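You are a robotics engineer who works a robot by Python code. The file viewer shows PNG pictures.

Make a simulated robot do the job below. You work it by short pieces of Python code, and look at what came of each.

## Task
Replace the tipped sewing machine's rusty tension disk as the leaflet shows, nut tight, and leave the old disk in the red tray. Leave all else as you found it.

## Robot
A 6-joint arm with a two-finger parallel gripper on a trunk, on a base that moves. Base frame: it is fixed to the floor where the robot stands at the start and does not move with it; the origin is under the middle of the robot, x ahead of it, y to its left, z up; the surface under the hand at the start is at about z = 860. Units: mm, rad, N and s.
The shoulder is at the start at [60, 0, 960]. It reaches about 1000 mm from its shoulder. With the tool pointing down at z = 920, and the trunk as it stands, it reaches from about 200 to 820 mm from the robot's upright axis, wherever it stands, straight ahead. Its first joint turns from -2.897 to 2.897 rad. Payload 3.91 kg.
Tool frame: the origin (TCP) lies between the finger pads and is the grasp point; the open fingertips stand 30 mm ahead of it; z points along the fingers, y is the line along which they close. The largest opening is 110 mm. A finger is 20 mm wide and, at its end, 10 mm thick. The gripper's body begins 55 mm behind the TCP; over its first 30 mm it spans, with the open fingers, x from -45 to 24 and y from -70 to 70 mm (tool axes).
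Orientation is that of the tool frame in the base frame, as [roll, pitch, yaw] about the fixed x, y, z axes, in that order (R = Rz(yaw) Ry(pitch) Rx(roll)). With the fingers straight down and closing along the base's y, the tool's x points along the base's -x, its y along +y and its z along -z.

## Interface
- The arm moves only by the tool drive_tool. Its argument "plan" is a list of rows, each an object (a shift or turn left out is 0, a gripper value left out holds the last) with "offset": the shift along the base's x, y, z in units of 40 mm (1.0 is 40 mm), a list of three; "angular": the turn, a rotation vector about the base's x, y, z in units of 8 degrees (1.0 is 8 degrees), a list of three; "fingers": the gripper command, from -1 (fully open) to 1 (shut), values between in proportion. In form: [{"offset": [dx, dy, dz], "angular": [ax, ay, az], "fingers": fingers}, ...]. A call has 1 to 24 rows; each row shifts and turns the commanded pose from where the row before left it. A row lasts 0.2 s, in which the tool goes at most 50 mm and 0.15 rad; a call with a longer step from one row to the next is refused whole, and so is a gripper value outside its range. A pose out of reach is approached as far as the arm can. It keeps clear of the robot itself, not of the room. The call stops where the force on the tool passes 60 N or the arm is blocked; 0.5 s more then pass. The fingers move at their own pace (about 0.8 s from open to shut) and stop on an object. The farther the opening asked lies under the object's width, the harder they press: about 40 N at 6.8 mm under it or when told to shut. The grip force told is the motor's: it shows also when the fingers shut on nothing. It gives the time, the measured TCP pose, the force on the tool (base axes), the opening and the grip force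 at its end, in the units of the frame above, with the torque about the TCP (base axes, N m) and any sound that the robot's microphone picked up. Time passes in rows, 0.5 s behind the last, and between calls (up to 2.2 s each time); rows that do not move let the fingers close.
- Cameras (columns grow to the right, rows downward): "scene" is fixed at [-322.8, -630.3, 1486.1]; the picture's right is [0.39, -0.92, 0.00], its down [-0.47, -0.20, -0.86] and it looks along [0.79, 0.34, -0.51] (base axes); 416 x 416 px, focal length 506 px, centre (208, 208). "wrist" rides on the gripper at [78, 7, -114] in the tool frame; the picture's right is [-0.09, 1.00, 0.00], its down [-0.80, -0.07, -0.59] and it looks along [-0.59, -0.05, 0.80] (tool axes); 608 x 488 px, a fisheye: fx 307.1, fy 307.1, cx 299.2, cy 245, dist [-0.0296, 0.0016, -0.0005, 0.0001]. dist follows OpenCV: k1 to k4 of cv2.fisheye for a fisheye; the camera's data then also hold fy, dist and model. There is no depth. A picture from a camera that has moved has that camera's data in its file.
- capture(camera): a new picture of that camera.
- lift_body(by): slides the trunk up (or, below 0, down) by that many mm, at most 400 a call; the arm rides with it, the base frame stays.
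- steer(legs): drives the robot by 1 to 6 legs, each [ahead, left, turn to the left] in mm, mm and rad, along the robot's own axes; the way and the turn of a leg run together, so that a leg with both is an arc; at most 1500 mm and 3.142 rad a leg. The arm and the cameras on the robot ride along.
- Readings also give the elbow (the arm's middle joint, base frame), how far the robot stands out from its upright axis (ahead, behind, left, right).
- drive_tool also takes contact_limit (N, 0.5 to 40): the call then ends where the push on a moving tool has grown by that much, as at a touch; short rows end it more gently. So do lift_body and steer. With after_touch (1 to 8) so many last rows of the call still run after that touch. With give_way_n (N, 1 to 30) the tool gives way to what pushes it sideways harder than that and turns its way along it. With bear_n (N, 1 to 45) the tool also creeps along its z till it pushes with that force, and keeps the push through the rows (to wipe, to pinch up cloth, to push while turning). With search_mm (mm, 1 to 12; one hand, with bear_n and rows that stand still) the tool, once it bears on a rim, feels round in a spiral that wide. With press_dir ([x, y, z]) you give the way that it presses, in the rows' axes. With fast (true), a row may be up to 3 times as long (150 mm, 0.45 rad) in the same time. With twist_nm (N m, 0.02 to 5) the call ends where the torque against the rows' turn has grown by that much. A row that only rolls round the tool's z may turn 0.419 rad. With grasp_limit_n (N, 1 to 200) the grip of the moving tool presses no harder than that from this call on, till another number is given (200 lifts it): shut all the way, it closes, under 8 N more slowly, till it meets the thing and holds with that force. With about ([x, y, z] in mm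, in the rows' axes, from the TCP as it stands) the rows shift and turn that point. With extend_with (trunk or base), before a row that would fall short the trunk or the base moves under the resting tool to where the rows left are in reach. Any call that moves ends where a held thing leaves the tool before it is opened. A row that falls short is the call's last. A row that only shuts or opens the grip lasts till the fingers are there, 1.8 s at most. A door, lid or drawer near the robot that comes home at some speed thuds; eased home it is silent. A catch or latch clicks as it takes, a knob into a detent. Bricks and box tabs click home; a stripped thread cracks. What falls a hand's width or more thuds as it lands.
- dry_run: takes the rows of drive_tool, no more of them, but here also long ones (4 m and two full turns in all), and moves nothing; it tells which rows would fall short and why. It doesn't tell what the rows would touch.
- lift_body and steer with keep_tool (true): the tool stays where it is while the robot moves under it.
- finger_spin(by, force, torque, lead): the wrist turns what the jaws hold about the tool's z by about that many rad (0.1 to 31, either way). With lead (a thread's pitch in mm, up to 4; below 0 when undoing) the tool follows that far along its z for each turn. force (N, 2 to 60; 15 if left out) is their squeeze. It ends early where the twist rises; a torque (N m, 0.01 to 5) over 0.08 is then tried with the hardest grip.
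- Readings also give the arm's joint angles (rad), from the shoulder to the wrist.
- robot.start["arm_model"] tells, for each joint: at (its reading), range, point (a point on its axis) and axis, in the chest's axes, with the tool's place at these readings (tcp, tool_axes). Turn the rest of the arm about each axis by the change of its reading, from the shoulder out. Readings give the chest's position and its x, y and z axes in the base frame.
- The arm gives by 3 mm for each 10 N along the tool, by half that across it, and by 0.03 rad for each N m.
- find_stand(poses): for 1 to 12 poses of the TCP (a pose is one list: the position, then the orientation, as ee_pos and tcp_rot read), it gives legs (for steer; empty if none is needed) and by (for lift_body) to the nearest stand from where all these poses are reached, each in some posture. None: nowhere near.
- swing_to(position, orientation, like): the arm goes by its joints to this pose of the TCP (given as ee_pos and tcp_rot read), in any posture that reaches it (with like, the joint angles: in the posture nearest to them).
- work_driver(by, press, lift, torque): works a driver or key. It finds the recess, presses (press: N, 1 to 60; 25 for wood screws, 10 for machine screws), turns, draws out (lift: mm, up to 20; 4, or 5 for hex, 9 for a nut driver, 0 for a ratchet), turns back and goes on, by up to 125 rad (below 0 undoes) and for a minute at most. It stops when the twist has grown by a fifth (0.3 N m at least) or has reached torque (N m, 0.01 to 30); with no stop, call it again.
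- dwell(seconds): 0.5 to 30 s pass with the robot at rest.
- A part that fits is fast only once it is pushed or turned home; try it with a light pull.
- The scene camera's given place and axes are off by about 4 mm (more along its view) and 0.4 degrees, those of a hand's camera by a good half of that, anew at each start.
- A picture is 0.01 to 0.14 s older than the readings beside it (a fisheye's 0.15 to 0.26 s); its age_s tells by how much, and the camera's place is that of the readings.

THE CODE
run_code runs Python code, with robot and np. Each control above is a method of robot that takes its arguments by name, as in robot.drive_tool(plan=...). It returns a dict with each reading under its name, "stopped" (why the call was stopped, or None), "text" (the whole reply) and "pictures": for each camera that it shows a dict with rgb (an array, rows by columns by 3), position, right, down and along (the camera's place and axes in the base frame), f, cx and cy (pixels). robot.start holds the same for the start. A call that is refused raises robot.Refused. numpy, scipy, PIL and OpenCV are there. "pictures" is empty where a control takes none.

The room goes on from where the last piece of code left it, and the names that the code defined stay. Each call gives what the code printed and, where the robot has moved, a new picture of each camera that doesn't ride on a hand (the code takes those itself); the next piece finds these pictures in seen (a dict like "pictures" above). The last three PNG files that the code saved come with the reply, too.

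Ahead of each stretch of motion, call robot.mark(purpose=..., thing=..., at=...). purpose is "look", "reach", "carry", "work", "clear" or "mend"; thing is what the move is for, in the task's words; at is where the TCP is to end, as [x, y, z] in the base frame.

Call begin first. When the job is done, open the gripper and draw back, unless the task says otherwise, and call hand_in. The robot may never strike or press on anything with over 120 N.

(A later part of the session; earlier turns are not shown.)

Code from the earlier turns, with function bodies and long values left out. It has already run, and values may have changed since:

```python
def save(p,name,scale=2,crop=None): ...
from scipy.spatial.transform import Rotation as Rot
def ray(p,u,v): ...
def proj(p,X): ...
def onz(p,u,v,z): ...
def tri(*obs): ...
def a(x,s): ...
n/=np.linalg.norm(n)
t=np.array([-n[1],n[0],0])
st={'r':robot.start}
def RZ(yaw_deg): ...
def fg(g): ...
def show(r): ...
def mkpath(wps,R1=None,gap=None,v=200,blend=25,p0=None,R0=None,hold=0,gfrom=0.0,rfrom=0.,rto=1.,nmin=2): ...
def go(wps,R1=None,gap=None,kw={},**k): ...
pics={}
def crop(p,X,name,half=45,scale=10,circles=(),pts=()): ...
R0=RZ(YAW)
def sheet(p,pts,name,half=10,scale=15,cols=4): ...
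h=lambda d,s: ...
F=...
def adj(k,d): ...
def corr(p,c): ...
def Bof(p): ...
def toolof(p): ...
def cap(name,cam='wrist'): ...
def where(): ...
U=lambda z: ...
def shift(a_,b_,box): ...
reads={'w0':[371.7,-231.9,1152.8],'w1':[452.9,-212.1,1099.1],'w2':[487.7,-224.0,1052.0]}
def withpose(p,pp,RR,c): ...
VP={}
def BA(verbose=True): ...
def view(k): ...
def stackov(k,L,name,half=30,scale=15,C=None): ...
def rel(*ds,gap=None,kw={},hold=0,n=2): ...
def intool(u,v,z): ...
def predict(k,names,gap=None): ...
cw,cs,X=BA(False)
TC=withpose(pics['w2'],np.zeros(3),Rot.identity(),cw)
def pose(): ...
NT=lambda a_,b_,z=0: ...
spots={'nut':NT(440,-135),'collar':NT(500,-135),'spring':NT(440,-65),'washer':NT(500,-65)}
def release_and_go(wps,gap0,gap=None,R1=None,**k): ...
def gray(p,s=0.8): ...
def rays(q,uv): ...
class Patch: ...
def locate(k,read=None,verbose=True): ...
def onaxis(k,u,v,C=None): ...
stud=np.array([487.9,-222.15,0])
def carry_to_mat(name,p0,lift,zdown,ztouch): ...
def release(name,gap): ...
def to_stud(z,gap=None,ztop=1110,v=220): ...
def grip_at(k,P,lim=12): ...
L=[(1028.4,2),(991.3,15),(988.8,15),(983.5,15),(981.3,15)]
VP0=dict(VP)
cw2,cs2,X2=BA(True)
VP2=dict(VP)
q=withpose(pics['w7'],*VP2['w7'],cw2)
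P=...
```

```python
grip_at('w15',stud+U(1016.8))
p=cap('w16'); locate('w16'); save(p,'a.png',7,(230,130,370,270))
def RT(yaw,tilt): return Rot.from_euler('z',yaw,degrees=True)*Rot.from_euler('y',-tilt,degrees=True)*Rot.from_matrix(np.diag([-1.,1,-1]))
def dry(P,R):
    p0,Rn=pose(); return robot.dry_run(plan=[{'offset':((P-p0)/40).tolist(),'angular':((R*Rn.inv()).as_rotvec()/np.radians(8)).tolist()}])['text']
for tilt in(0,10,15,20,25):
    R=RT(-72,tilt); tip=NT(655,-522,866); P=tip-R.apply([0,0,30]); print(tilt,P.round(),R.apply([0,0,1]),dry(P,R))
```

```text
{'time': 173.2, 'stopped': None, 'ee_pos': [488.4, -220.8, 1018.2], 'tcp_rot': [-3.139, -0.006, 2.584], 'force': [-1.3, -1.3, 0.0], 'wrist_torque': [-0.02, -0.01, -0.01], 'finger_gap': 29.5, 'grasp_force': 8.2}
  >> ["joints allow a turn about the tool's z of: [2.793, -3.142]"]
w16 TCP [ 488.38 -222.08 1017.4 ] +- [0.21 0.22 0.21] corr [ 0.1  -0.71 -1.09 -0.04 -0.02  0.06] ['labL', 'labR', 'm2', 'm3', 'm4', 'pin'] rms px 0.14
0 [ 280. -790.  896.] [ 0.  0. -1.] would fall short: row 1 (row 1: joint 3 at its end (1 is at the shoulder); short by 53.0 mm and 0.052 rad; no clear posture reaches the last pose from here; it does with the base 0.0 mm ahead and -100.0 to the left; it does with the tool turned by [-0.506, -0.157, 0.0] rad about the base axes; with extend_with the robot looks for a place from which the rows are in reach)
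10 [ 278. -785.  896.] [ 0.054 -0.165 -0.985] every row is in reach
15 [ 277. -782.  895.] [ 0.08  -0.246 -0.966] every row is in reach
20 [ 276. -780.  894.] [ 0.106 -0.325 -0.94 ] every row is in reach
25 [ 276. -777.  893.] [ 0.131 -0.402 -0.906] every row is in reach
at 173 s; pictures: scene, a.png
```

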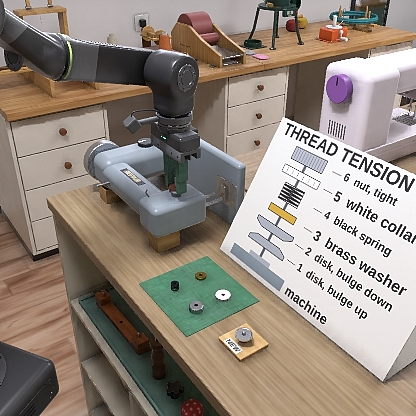

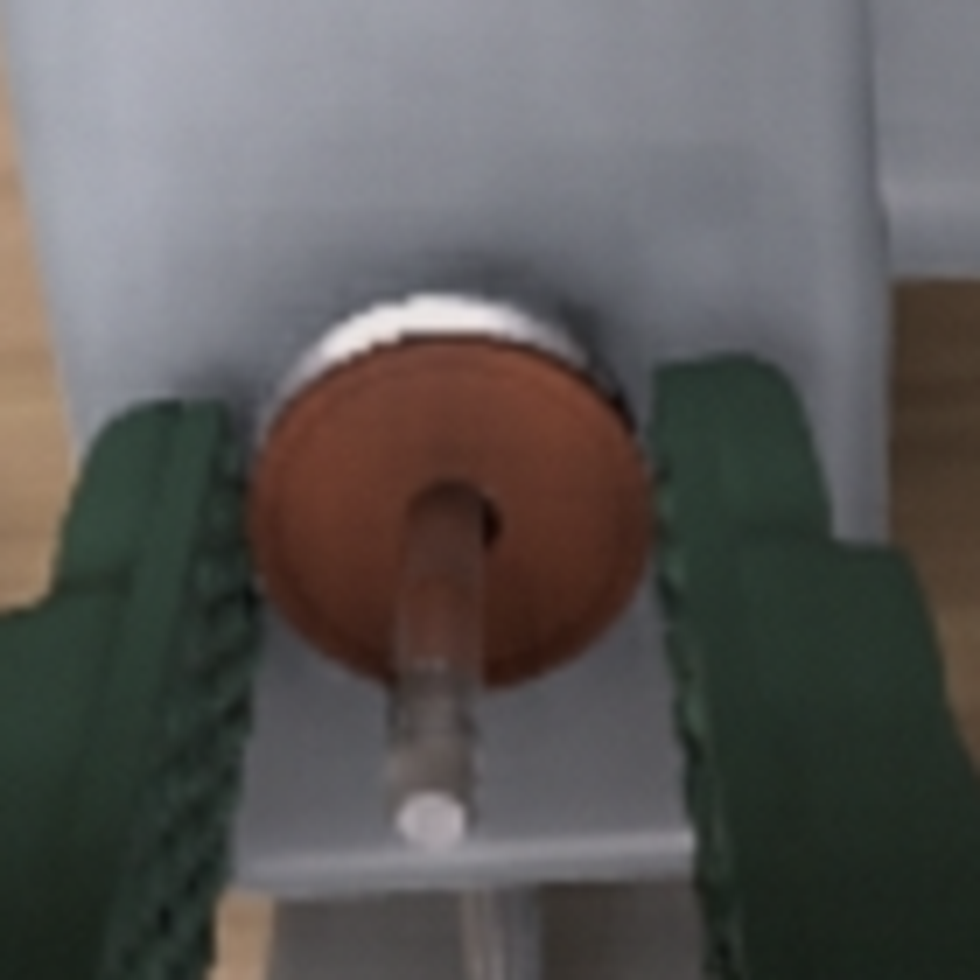

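```python
robot.mark(purpose='carry',thing='rusty tension disk to the red tray',at=[272,-790,897])
p0=VP['w16'][0]
go([stud+U(1088),NT(510,-150,1075),NT(520,-370,1050)],RT(-60,6),p0=p0,v=200,blend=[16,80],rfrom=0.15)
p=cap('w17'); reads['w17']=st['r']['ee_pos']; save(p,'w.png',2); save(seen['scene'],'s.png',2)
```

```text
{'time': 177.4, 'stopped': None, 'ee_pos': [245.3, -588.5, 1050.5], 'tcp_rot': [3.139, 0.113, 2.097], 'force': [0.4, 0.0, -0.6], 'wrist_torque': [0.02, 0.0, 0.01], 'finger_gap': 29.5, 'grasp_force': 8.0}
  >> ["joints allow a turn about the tool's z of: [3.142, -2.793]"]
at 177 s; pictures: scene, w.png, s.png
```

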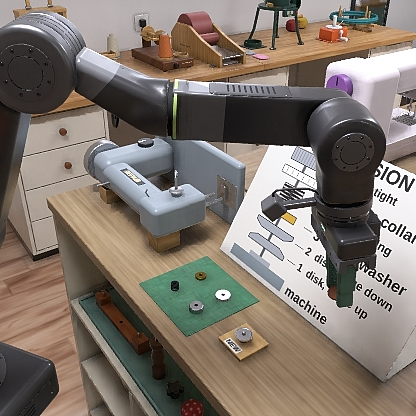

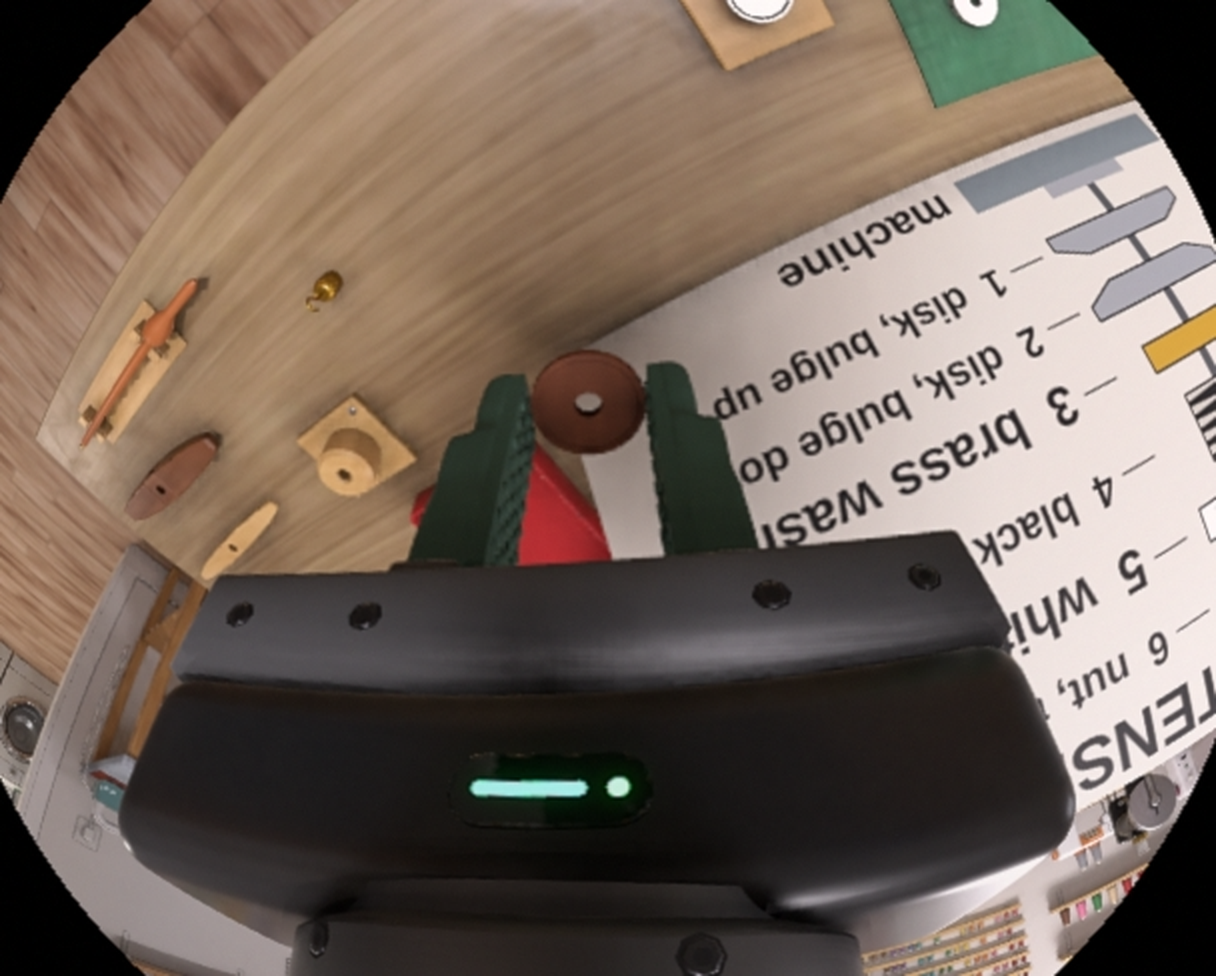

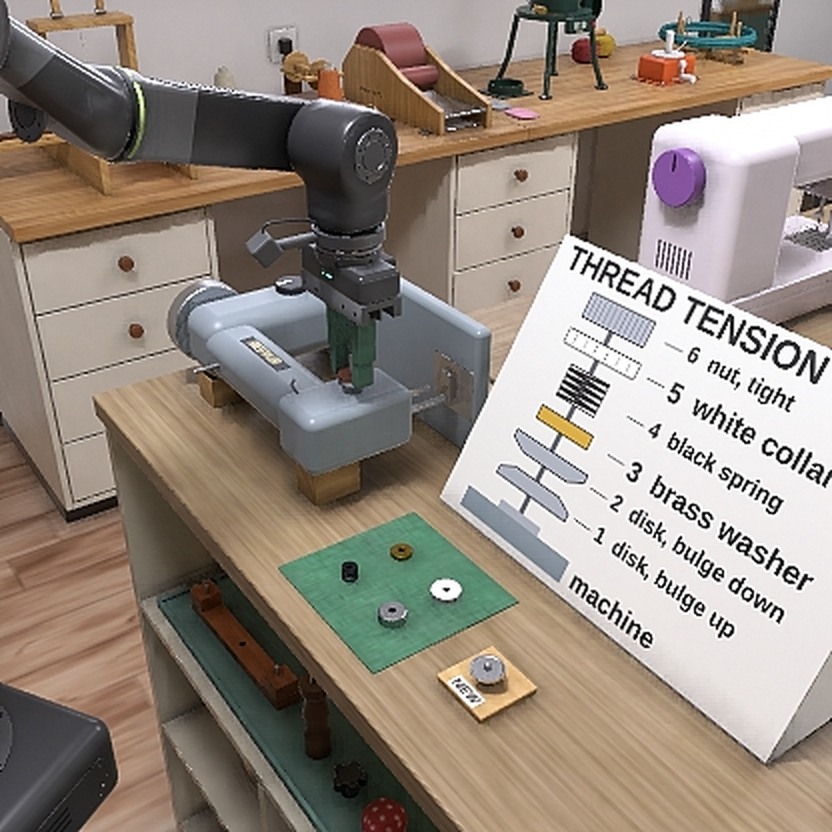

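```python
p=pics['w17']; q=withpose(p,*pose(),cw)
nt=lambda P:np.array([P@n,P@t,P[2]]).round(1)
for uv in((415,458),(354,395),(297,440)): print('board',nt(onz(q,a(uv[0],2),a(uv[1],2),866)))
for z in(890,905,920): print('spool top',nt(onz(q,a(345,2),a(472,2),z)))
# leaflet plane
A_=X['leafl'];B_=X['leafr']; o,d=ray(view('s'),a(848,3),a(352,3)); TL=o+d*((A_-o)@t)/(d@t); print('TL',nt(TL),nt(A_),nt(B_))
N_=np.cross(B_-A_,TL-A_)
for uv in((582,457),(597,510),(612,557),(1062,810),(1200,755)):
    o,d=ray(q,a(uv[0],2),a(uv[1],2)); print('leaflet',nt(o+d*((A_-o)@N_)/(d@N_)))
for uv in((536,447),(570,487),(600,527),(412,522),(417,494)): print('tray',nt(onz(q,a(uv[0],2),a(uv[1],2),882)),nt(onz(q,a(uv[0],2),a(uv[1],2),861)))
save(p,'a.png',6,(180,180,340,300)); save(seen['scene'],'b.png',14,(150,160,205,215))
```

```text
board [ 585.9 -544.4  866. ]
board [ 528. -542.  866.]
board [ 527.7 -601.8  866. ]
spool top [ 556.4 -571.3  890. ]
spool top [ 550.1 -557.1  905. ]
spool top [ 543.8 -542.8  920. ]
TL [ 733.5  -13.5 1124.1] [583.3 -13.5 865.1] [ 579.9 -434.4  865.3]
leaflet [ 609.6 -432.5  916.4]
leaflet [ 624.2 -433.2  941.7]
leaflet [ 636.7 -433.1  963.3]
leaflet [ 730.8 -273.1 1123.3]
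leaflet [ 737.1 -199.  1133. ]
tray [ 612.4 -466.5  882. ] [ 625.3 -477.8  861. ]
tray [ 648.9 -468.   882. ] [ 664.5 -479.4  861. ]
tray [ 688.4 -471.8  882. ] [ 707.1 -483.5  861. ]
tray [ 616.7 -573.1  882. ] [ 629.9 -592.6  861. ]
tray [ 600.3 -551.9  882. ] [ 612.2 -569.8  861. ]
at 177 s; pictures: a.png, b.png
```

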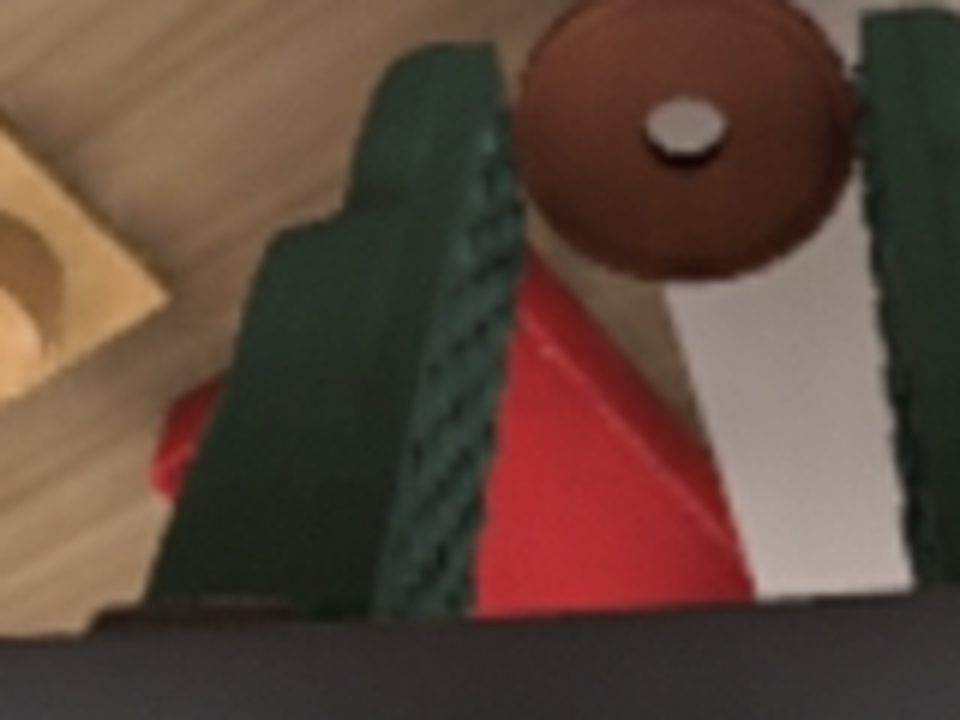

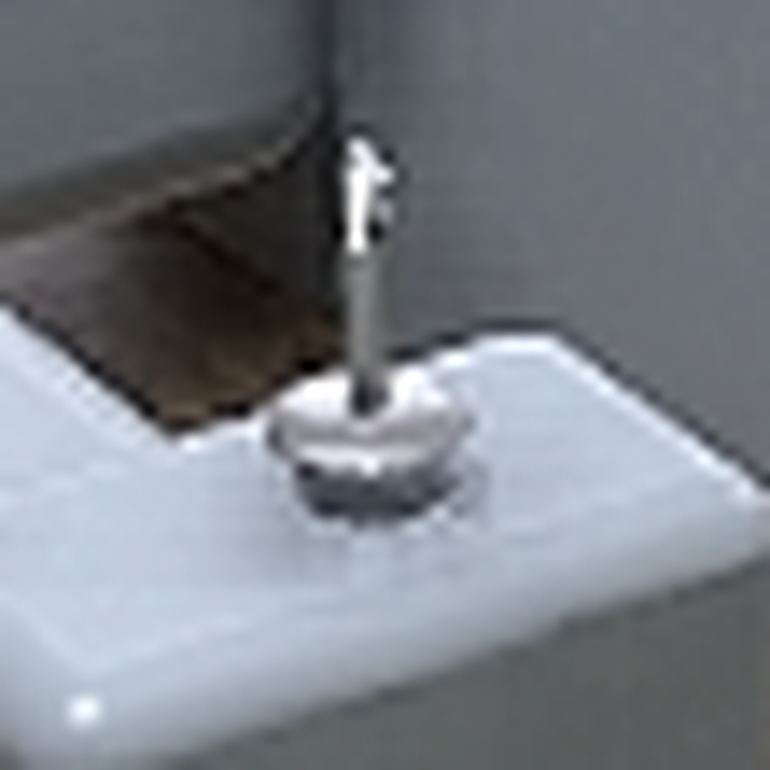

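```python
hull=np.array([[x,y,z] for x in(-45,24) for y in np.linspace(-76,76,9) for z in(-55,-85,-115)]+[[78+dx,7+dy,-114+dz] for dx in(-20,25) for dy in(-22,22) for dz in(-35,12)]+[[55*np.cos(k),55*np.sin(k),z] for k in np.linspace(0,6.28,12) for z in(-130,-170,-210,-260)]+[[x,y,z] for x in(-15,15) for y in(-40,40) for z in(30,0,-50)])
def clear_leaflet(rows,p0,Rr):
    m=1e9;p_=p0.copy()
    for r in rows:
        p_=p_+np.array(r.get('offset',[0,0,0]))*40; Rr=Rot.from_rotvec(np.array(r.get('angular',[0,0,0]))*np.radians(8))*Rr
        H=p_+Rr.apply(hull); d1=(581+(H[:,2]-865)*.58-H@n)/1.156; d2=-434-H@t; d3=H[:,2]-1135; d4=H@t+12
        D=np.clip(np.stack([d1,d2,d3,d4]),0,None); m=min(m,np.linalg.norm(D,axis=0).min())
    return m
Rt=RT(-72,11); Pt=NT(650,-531,868)-Rt.apply([0,0,30])
p0,Rn=pose()
wps=[NT(565,-530,1000),Pt+U(50),Pt+U(8)]
rows=mkpath(wps,Rt,v=170,blend=[60,25],rto=.7)
print(len(rows),clear_leaflet(rows,p0,Rn),Pt,robot.dry_run(plan=rows)['text'])
```

```text
12 8.796002127919635 [ 268.841 -789.056  897.449] would fall short: row 10 (row 10: joint 3 at its end (1 is at the shoulder); short by 9.0 mm and 0.0 rad; another posture of the arm reaches the last pose; with extend_with the robot looks for a place from which the rows are in reach)
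at 177 s; pictures: scene
```

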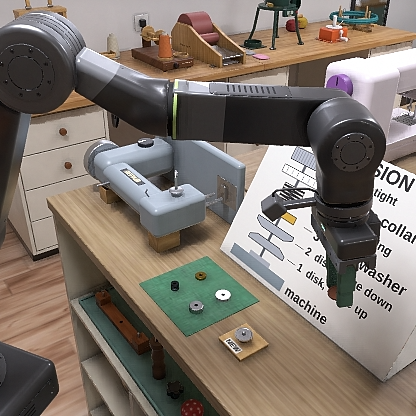

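```python
for yaw,tilt in((-60,16),(-50,16),(-50,19),(-40,18),(-40,21),(-32,22)):
    Rt=RT(yaw,tilt); Pt=NT(648,-530,869)-Rt.apply([0,0,30])
    wps=[NT(560,-530,990),Pt+U(42)-8*n,Pt+U(8)]
    rows=mkpath(wps,Rt,v=170,blend=[60,25],rto=.7)
    print(yaw,tilt,len(rows),round(clear_leaflet(rows,p0,Rn),1),Pt.round(),robot.dry_run(plan=rows+[{'offset':[0,0,-.3]}])['text'][:110])
```

```text
-60 16 12 7.1 [ 265. -785.  898.] every row is in reach
-50 16 12 10.0 [ 264. -786.  898.] every row is in reach
-50 19 12 9.8 [ 263. -785.  897.] every row is in reach
-40 18 12 21.8 [ 262. -787.  898.] every row is in reach
-40 21 12 20.9 [ 261. -786.  897.] every row is in reach
-32 22 12 20.0 [ 260. -787.  897.] every row is in reach
at 177 s; pictures: scene
```

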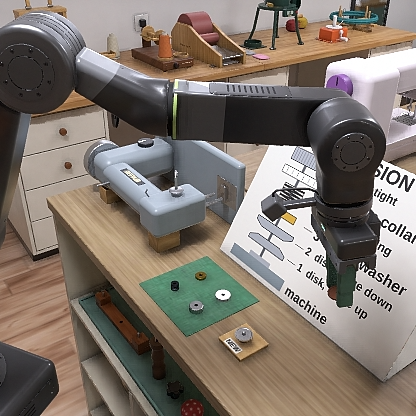

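```python
Rt=RT(-40,18); Pt=NT(648,-530,869)-Rt.apply([0,0,30])
go([NT(560,-530,990),Pt+U(42)-8*n,Pt+U(8)],Rt,v=170,blend=[60,25],rto=.7)
p=cap('w18'); save(p,'w.png',2); print(st['r']['joint angles'])
```

```text
{'time': 180.3, 'stopped': None, 'ee_pos': [261.4, -787.3, 907.2], 'tcp_rot': [-3.139, 0.31, 2.442], 'force': [-0.4, 0.2, -0.6], 'wrist_torque': [0.0, 0.0, 0.0], 'finger_gap': 29.5, 'grasp_force': 8.5}
  >> ["joints allow a turn about the tool's z of: [3.491, -2.269]"]
[1.281, 1.255, 0.0, 0.25, 0.169, 1.374, -0.593]
at 180 s; pictures: scene, w.png
```

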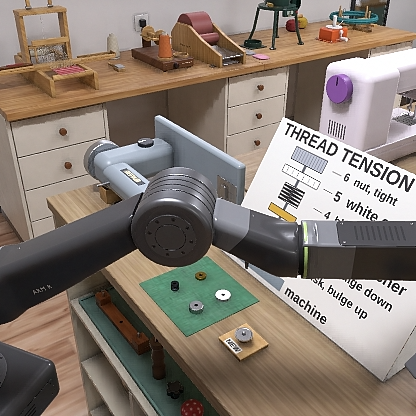

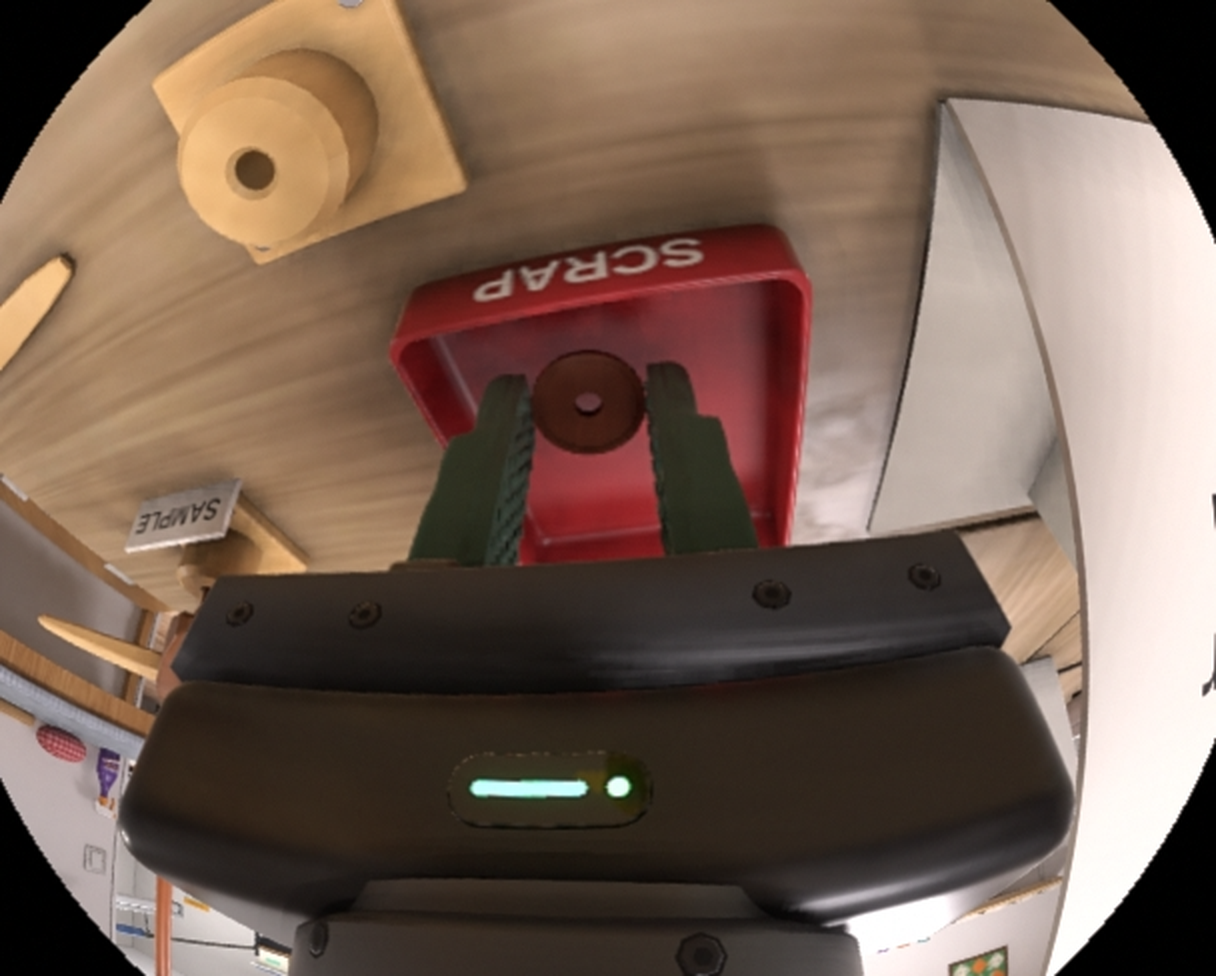

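```python
r=rel([0,0,-16],n=7,kw=dict(contact_limit=1.5))
release('rusty tension disk',42)
p=cap('w19'); save(p,'w.png',2)
```

```text
{'time': 182.0, 'stopped': "stopped in row 6: the force on the tool changed by as much as was asked; the commanded pose now lies on the row's line, as far along as the tool got", 'ee_pos': [262.0, -788.4, 896.3], 'tcp_rot': [-3.141, 0.31, 2.442], 'force': [0.1, -0.8, -0.1], 'wrist_torque': [0.02, 0.02, -0.03], 'finger_gap': 29.5, 'grasp_force': 7.6}
  >> ["joints allow a turn about the tool's z of: [3.491, -2.269]", "stopped in row 6: the force on the tool changed by as much as was asked; the commanded pose now lies on the row's line, as far along as the tool got"]
{'time': 182.8, 'stopped': None, 'ee_pos': [262.3, -788.1, 896.5], 'tcp_rot': [-3.141, 0.31, 2.442], 'force': [-0.4, 0.2, -0.2], 'wrist_torque': [0.01, 0.0, -0.01], 'finger_gap': 42.7, 'grasp_force': 0.1}
  >> ['mean force: [0.26, 0.03, 0.42]', "joints allow a turn about the tool's z of: [3.491, -2.269]"]
at 183 s; pictures: scene, w.png
```

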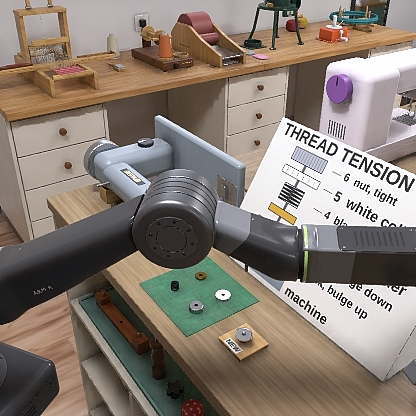

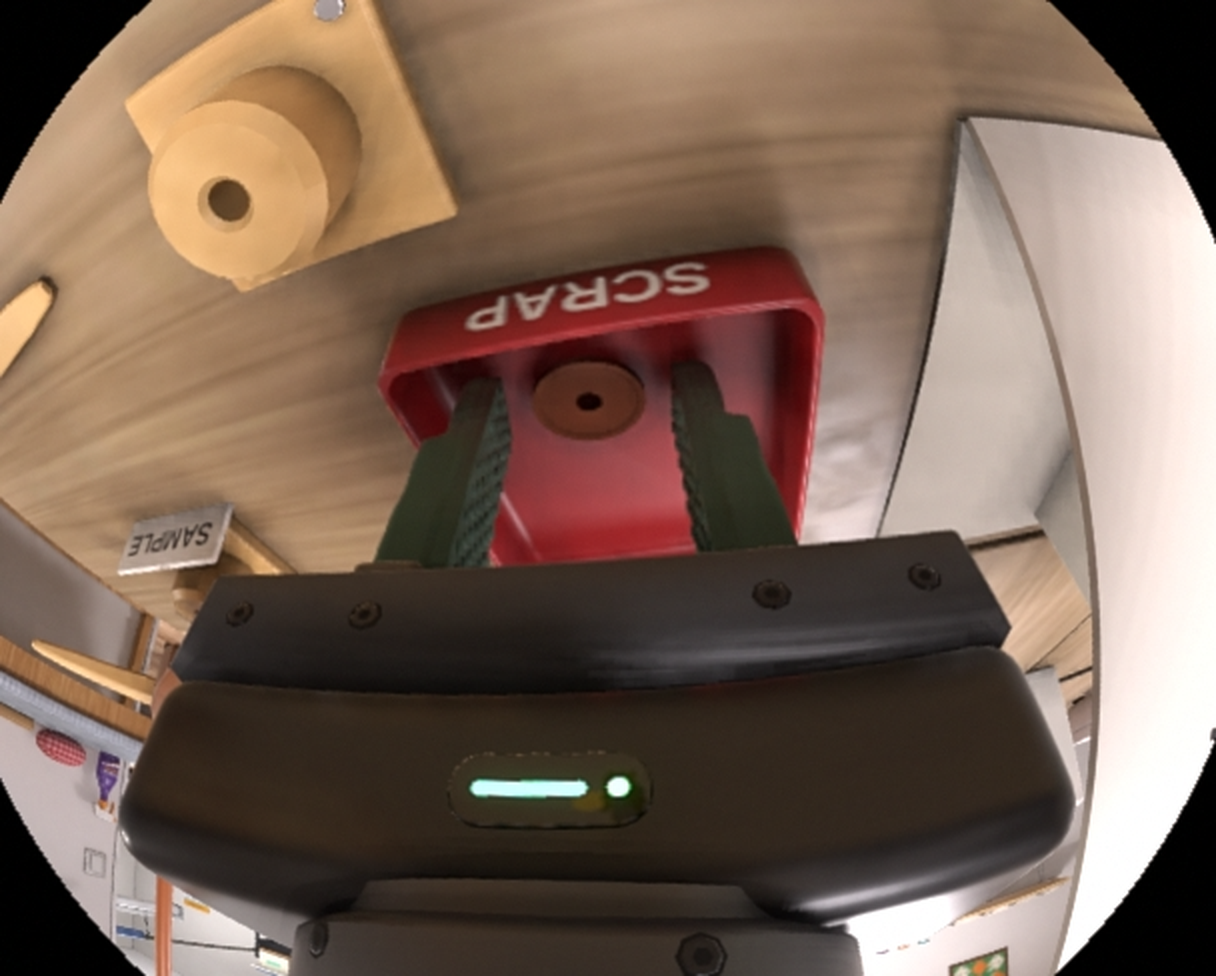

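```python
newd=np.array([259.2,-451.5,0]); p0,Rn=pose()
wps=[p0+U(52)-10*n,NT(520,-525,985),newd+U(975),newd+U(914)]
rows=mkpath(wps,R0,v=200,blend=[25,70,35],rfrom=.2,rto=.85)
cl=clear_leaflet(rows,p0,Rn); tx=robot.dry_run(plan=rows)['text']; print(len(rows),cl,tx)
if cl>15 and 'every row' in tx:
    robot.mark(purpose='reach',thing='new tension disk',at=list(newd+U(907)))
    go(wps,R0,v=200,blend=[25,70,35],rfrom=.2,rto=.85)
    p=cap('w20'); where(); save(p,'w.png',2); save(p,'a.png',7,(230,130,370,270))
```

```text
15 22.222981847422137 every row is in reach
{'time': 186.0, 'stopped': None, 'ee_pos': [259.5, -451.1, 914.3], 'tcp_rot': [-3.141, 0.0, 2.58], 'force': [0.5, 0.0, -0.4], 'wrist_torque': [0.01, -0.01, -0.04], 'finger_gap': 42.7, 'grasp_force': 0.1}
  >> ["joints allow a turn about the tool's z of: [3.316, -2.443]"]
cam-tcp [ 259.73 -451.41  914.16] rot err(deg) [-0.07  0.18 -0.04]
at 186 s; pictures: scene, w.png, a.png
```

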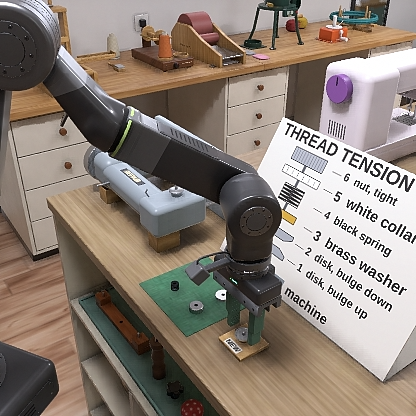

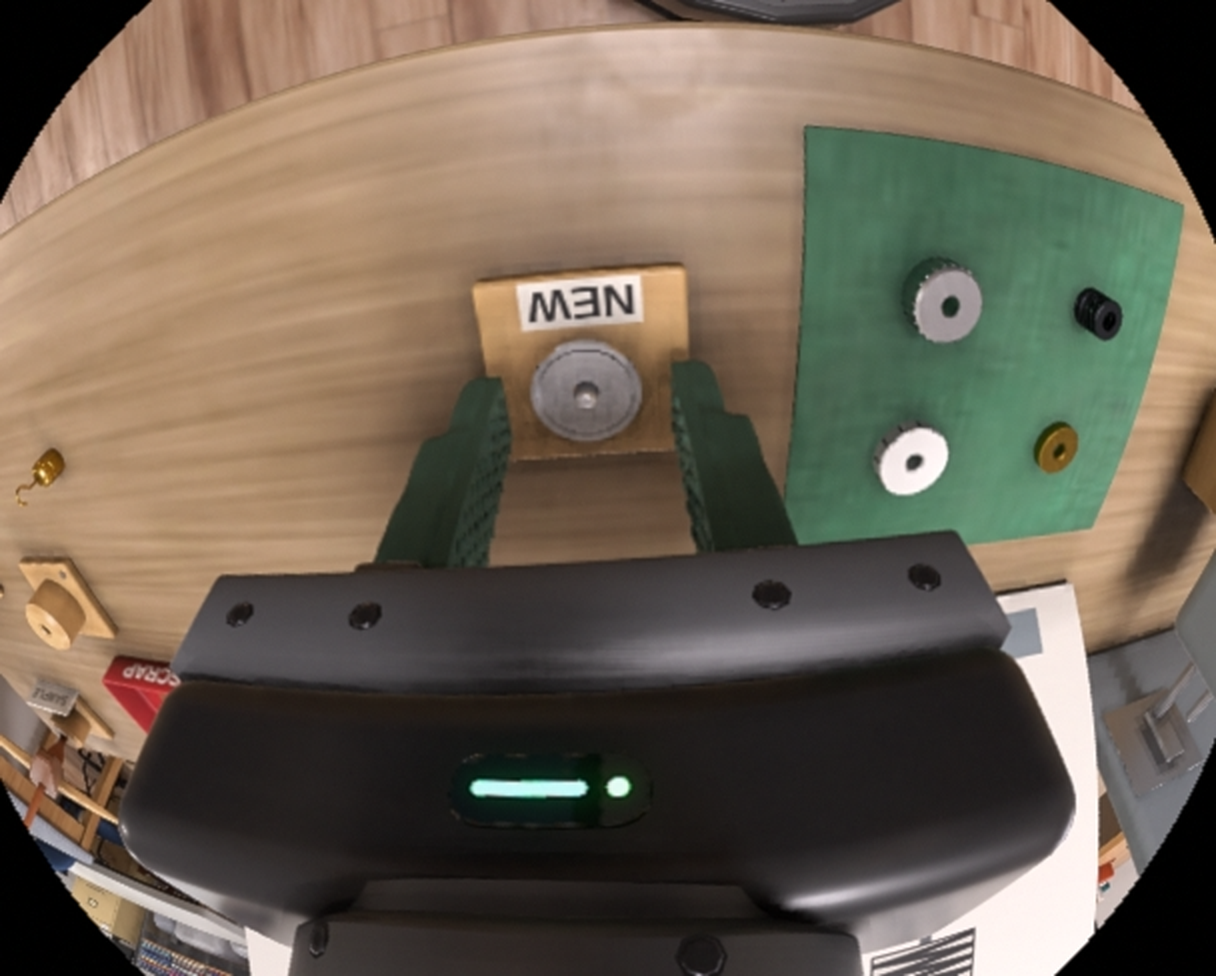

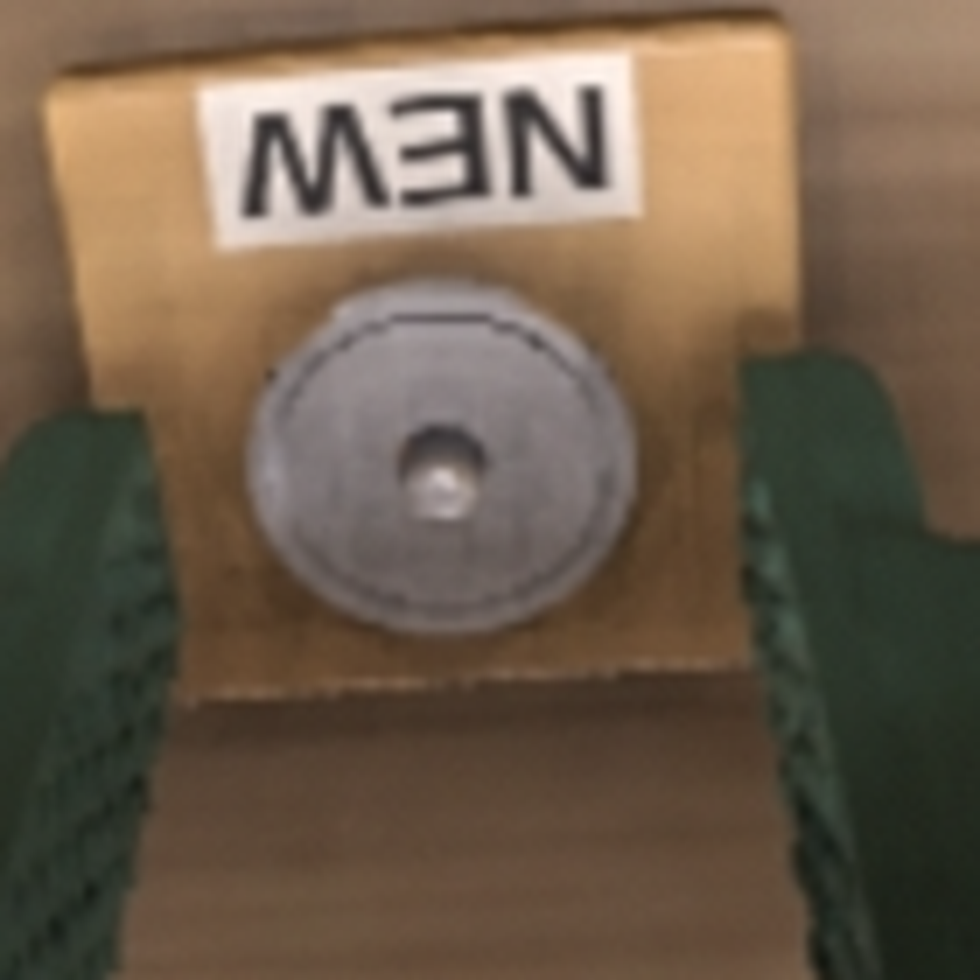

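```python
def toolov(k,L,name,half=40,scale=13):
    q=dict(TC); q['rgb']=pics[k]['rgb']
    cols=[(255,0,0),(0,255,0),(0,0,255),(255,255,0),(0,255,255),(255,0,255)]
    return crop(q,[0,0,27],name,half,scale,[(C,r_,cols[i%6]) for i,(C,r_) in enumerate(L)])
c=intool(230+a(442,7),130+a(462,7),32.5); print(c)
toolov('w20',[(c,15),(c+[0,0,2.5],15),(c,12.8),(c,3.6)],'a.png')
c2=intool(230+a(452,7),130+a(514,7),26.1); print(c2)
toolov('w16',[(c2,15),(c2+[0,0,2.5],15),(c2,12.8),(c2,3.6)],'b.png')
# triangulate hole centre with w7
VP['w20']=pose(); print(tri((withpose(pics['w7'],*VP2['w7'],cw),95+a(437,14),215+a(505,14)),(view('w20'),230+a(442,7),130+a(462,7))),VP['w20'][0])
```

```text
[ 1.904 -0.636 32.5  ]
a.png box (np.int64(254), np.int64(163), np.int64(334), np.int64(243)) scale 13
[ 0.776  0.118 26.1  ]
b.png box (np.int64(254), np.int64(163), np.int64(334), np.int64(243)) scale 13
(array([ 258.5, -451.4,  881.3]), [0.7, 0.7]) [ 259.732 -451.407  914.164]
at 186 s; pictures: a.png, b.png
```

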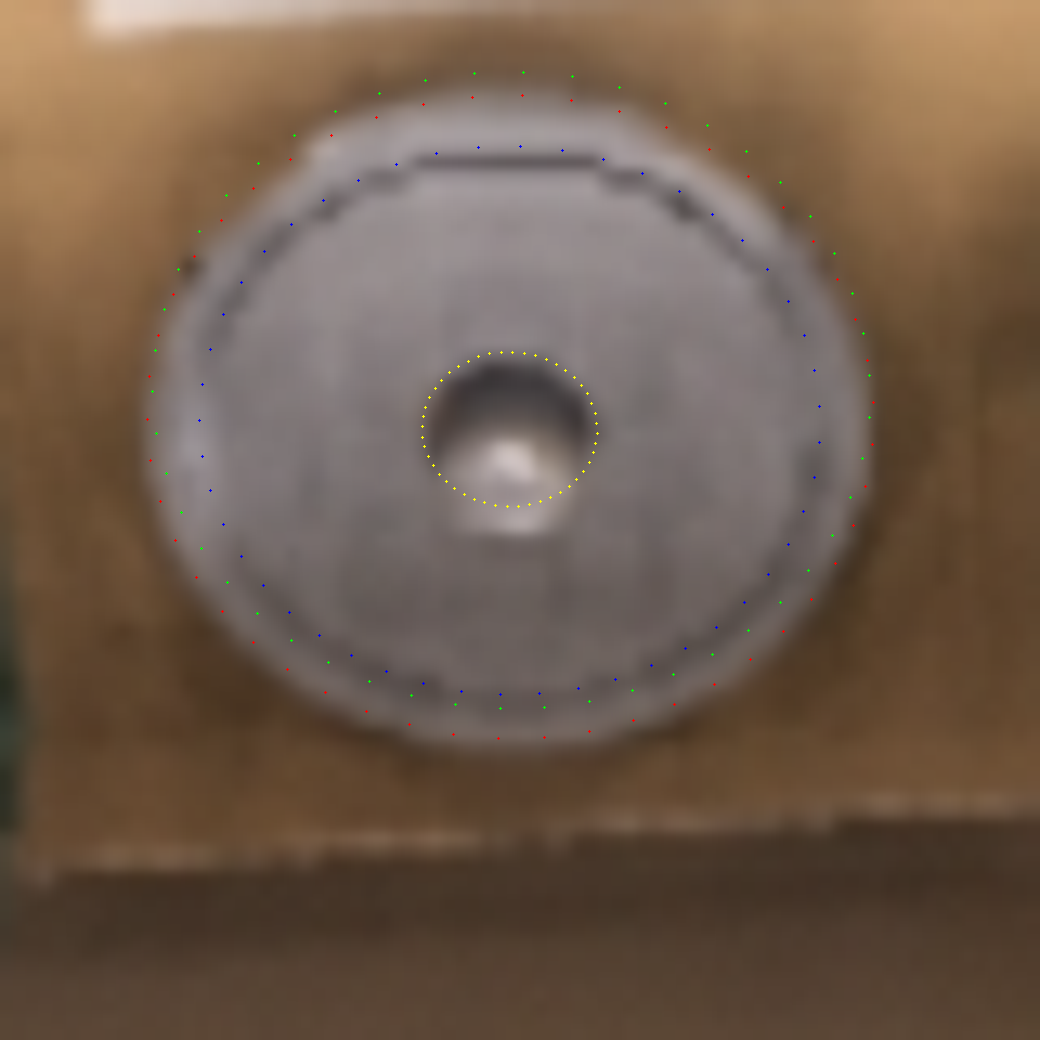

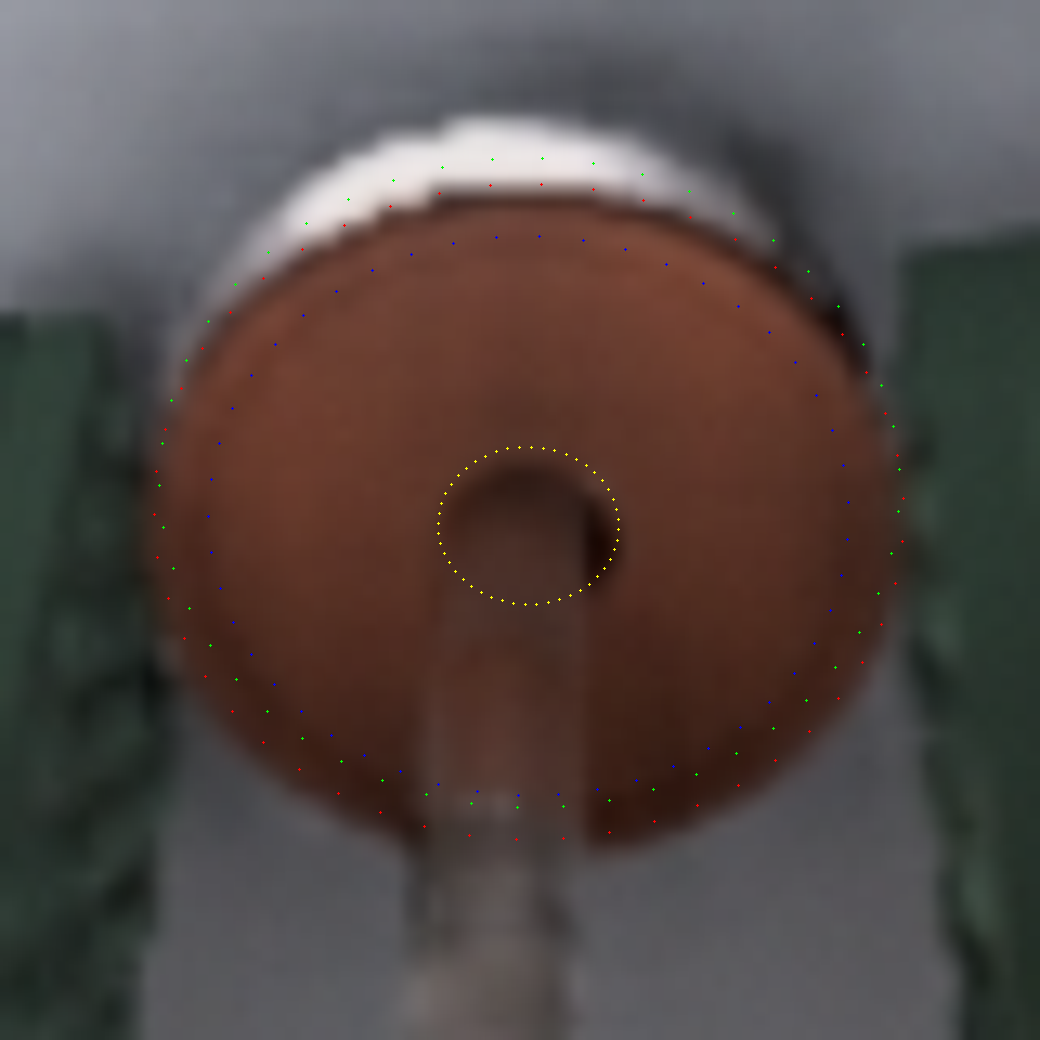

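```python
def grip_tool(dt,lim=12):
    d=R0.apply(dt); N=max(2,int(np.ceil(np.linalg.norm(d)/5)))
    return show(robot.drive_tool(plan=[{'offset':(d/40/N).tolist()}]*N+[{'fingers':1}],grasp_limit_n=lim))
grip_tool([1.7,-0.7,6.8],14)
p=cap('w21'); where(); c2=np.array([0,0,25.7]); toolov('w21',[(c2,15),(c2,12.8),(c2,3.6)],'a.png')
```

```text
{'time': 188.2, 'stopped': None, 'ee_pos': [257.2, -450.8, 905.9], 'tcp_rot': [3.14, -0.002, 2.58], 'force': [0.3, -0.2, 1.9], 'wrist_torque': [0.01, -0.02, 0.01], 'finger_gap': 29.5, 'grasp_force': 11.2}
  >> ["joints allow a turn about the tool's z of: [3.491, -2.443]"]
cam-tcp [ 257.4  -451.15  906.84] rot err(deg) [ 0.11  0.05 -0.11]
a.png box (np.int64(254), np.int64(163), np.int64(334), np.int64(243)) scale 13
at 188 s; pictures: scene, a.png
```

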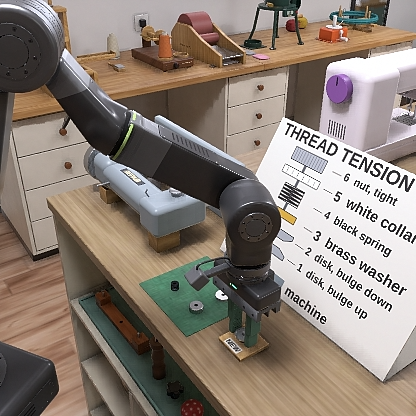

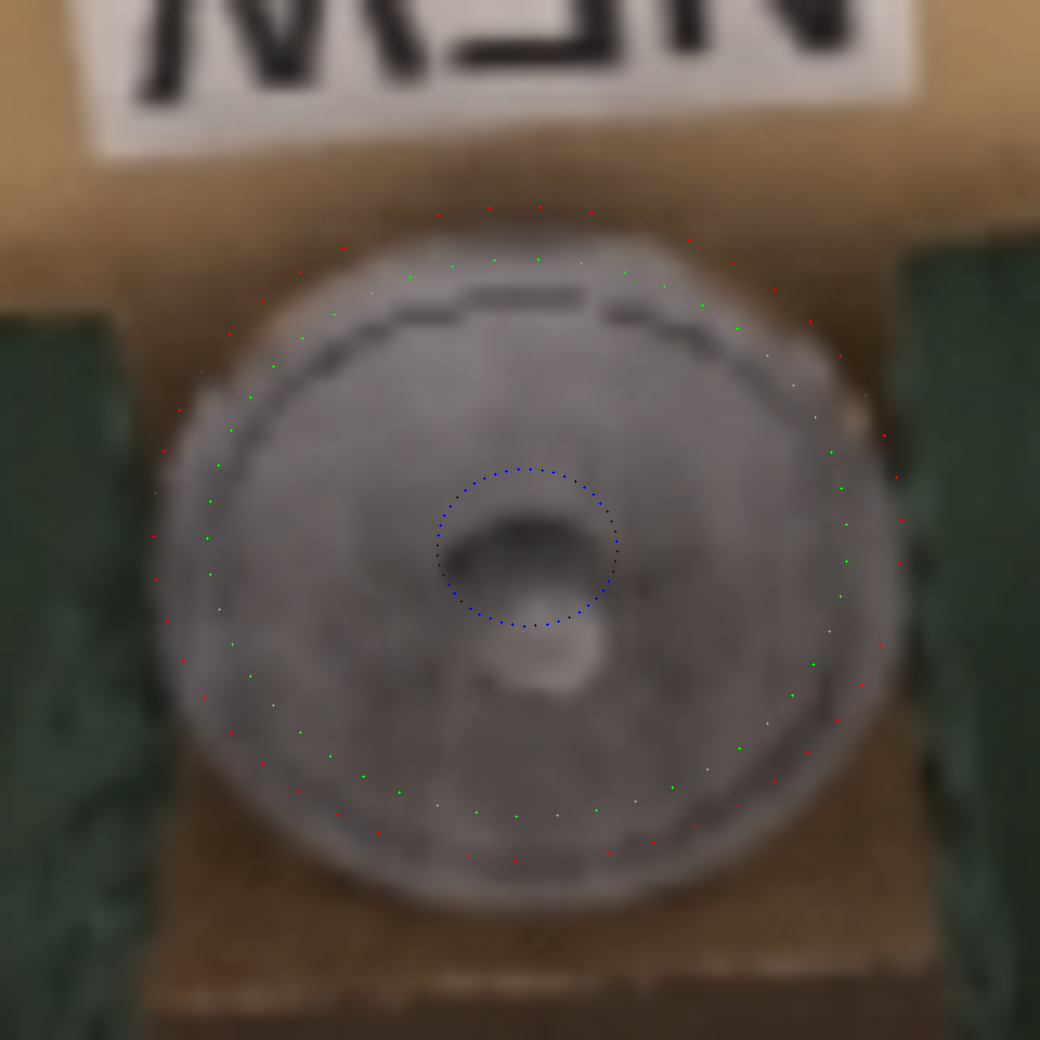

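```python
def carry_to_stud(off,zh,lift=None):
    p0,_=pose(); T=stud-R0.apply([off[0],off[1],0])
    return go([np.r_[p0[:2],1030],T+U(1115)-25*t,T+U(zh+22),T+U(zh)],R0,v=190,blend=[80,30,10],p0=p0)
robot.mark(purpose='carry',thing='new tension disk onto the stud',at=list(stud+U(1016.5)))
carry_to_stud([-1.4,0],1066)
p=cap('w22'); locate('w22'); save(p,'a.png',7,(230,130,370,270)); save(p,'w.png',2)
```

```text
{'time': 192.7, 'stopped': None, 'ee_pos': [485.5, -220.5, 1065.0], 'tcp_rot': [-3.136, 0.002, 2.582], 'force': [0.5, 0.1, 0.3], 'wrist_torque': [-0.02, -0.01, 0.0], 'finger_gap': 29.4, 'grasp_force': 11.6}
  >> ["joints allow a turn about the tool's z of: [2.793, -3.142]"]
w22 TCP [ 486.71 -219.99 1065.27] +- [0.24 0.23 0.2 ] corr [ 1.35  0.82  0.03 -0.01 -0.03  0.04] ['labL', 'labR', 'knob', 'm2', 'm3', 'm4', 'pin'] rms px 0.11
at 193 s; pictures: scene, a.png, w.png
```

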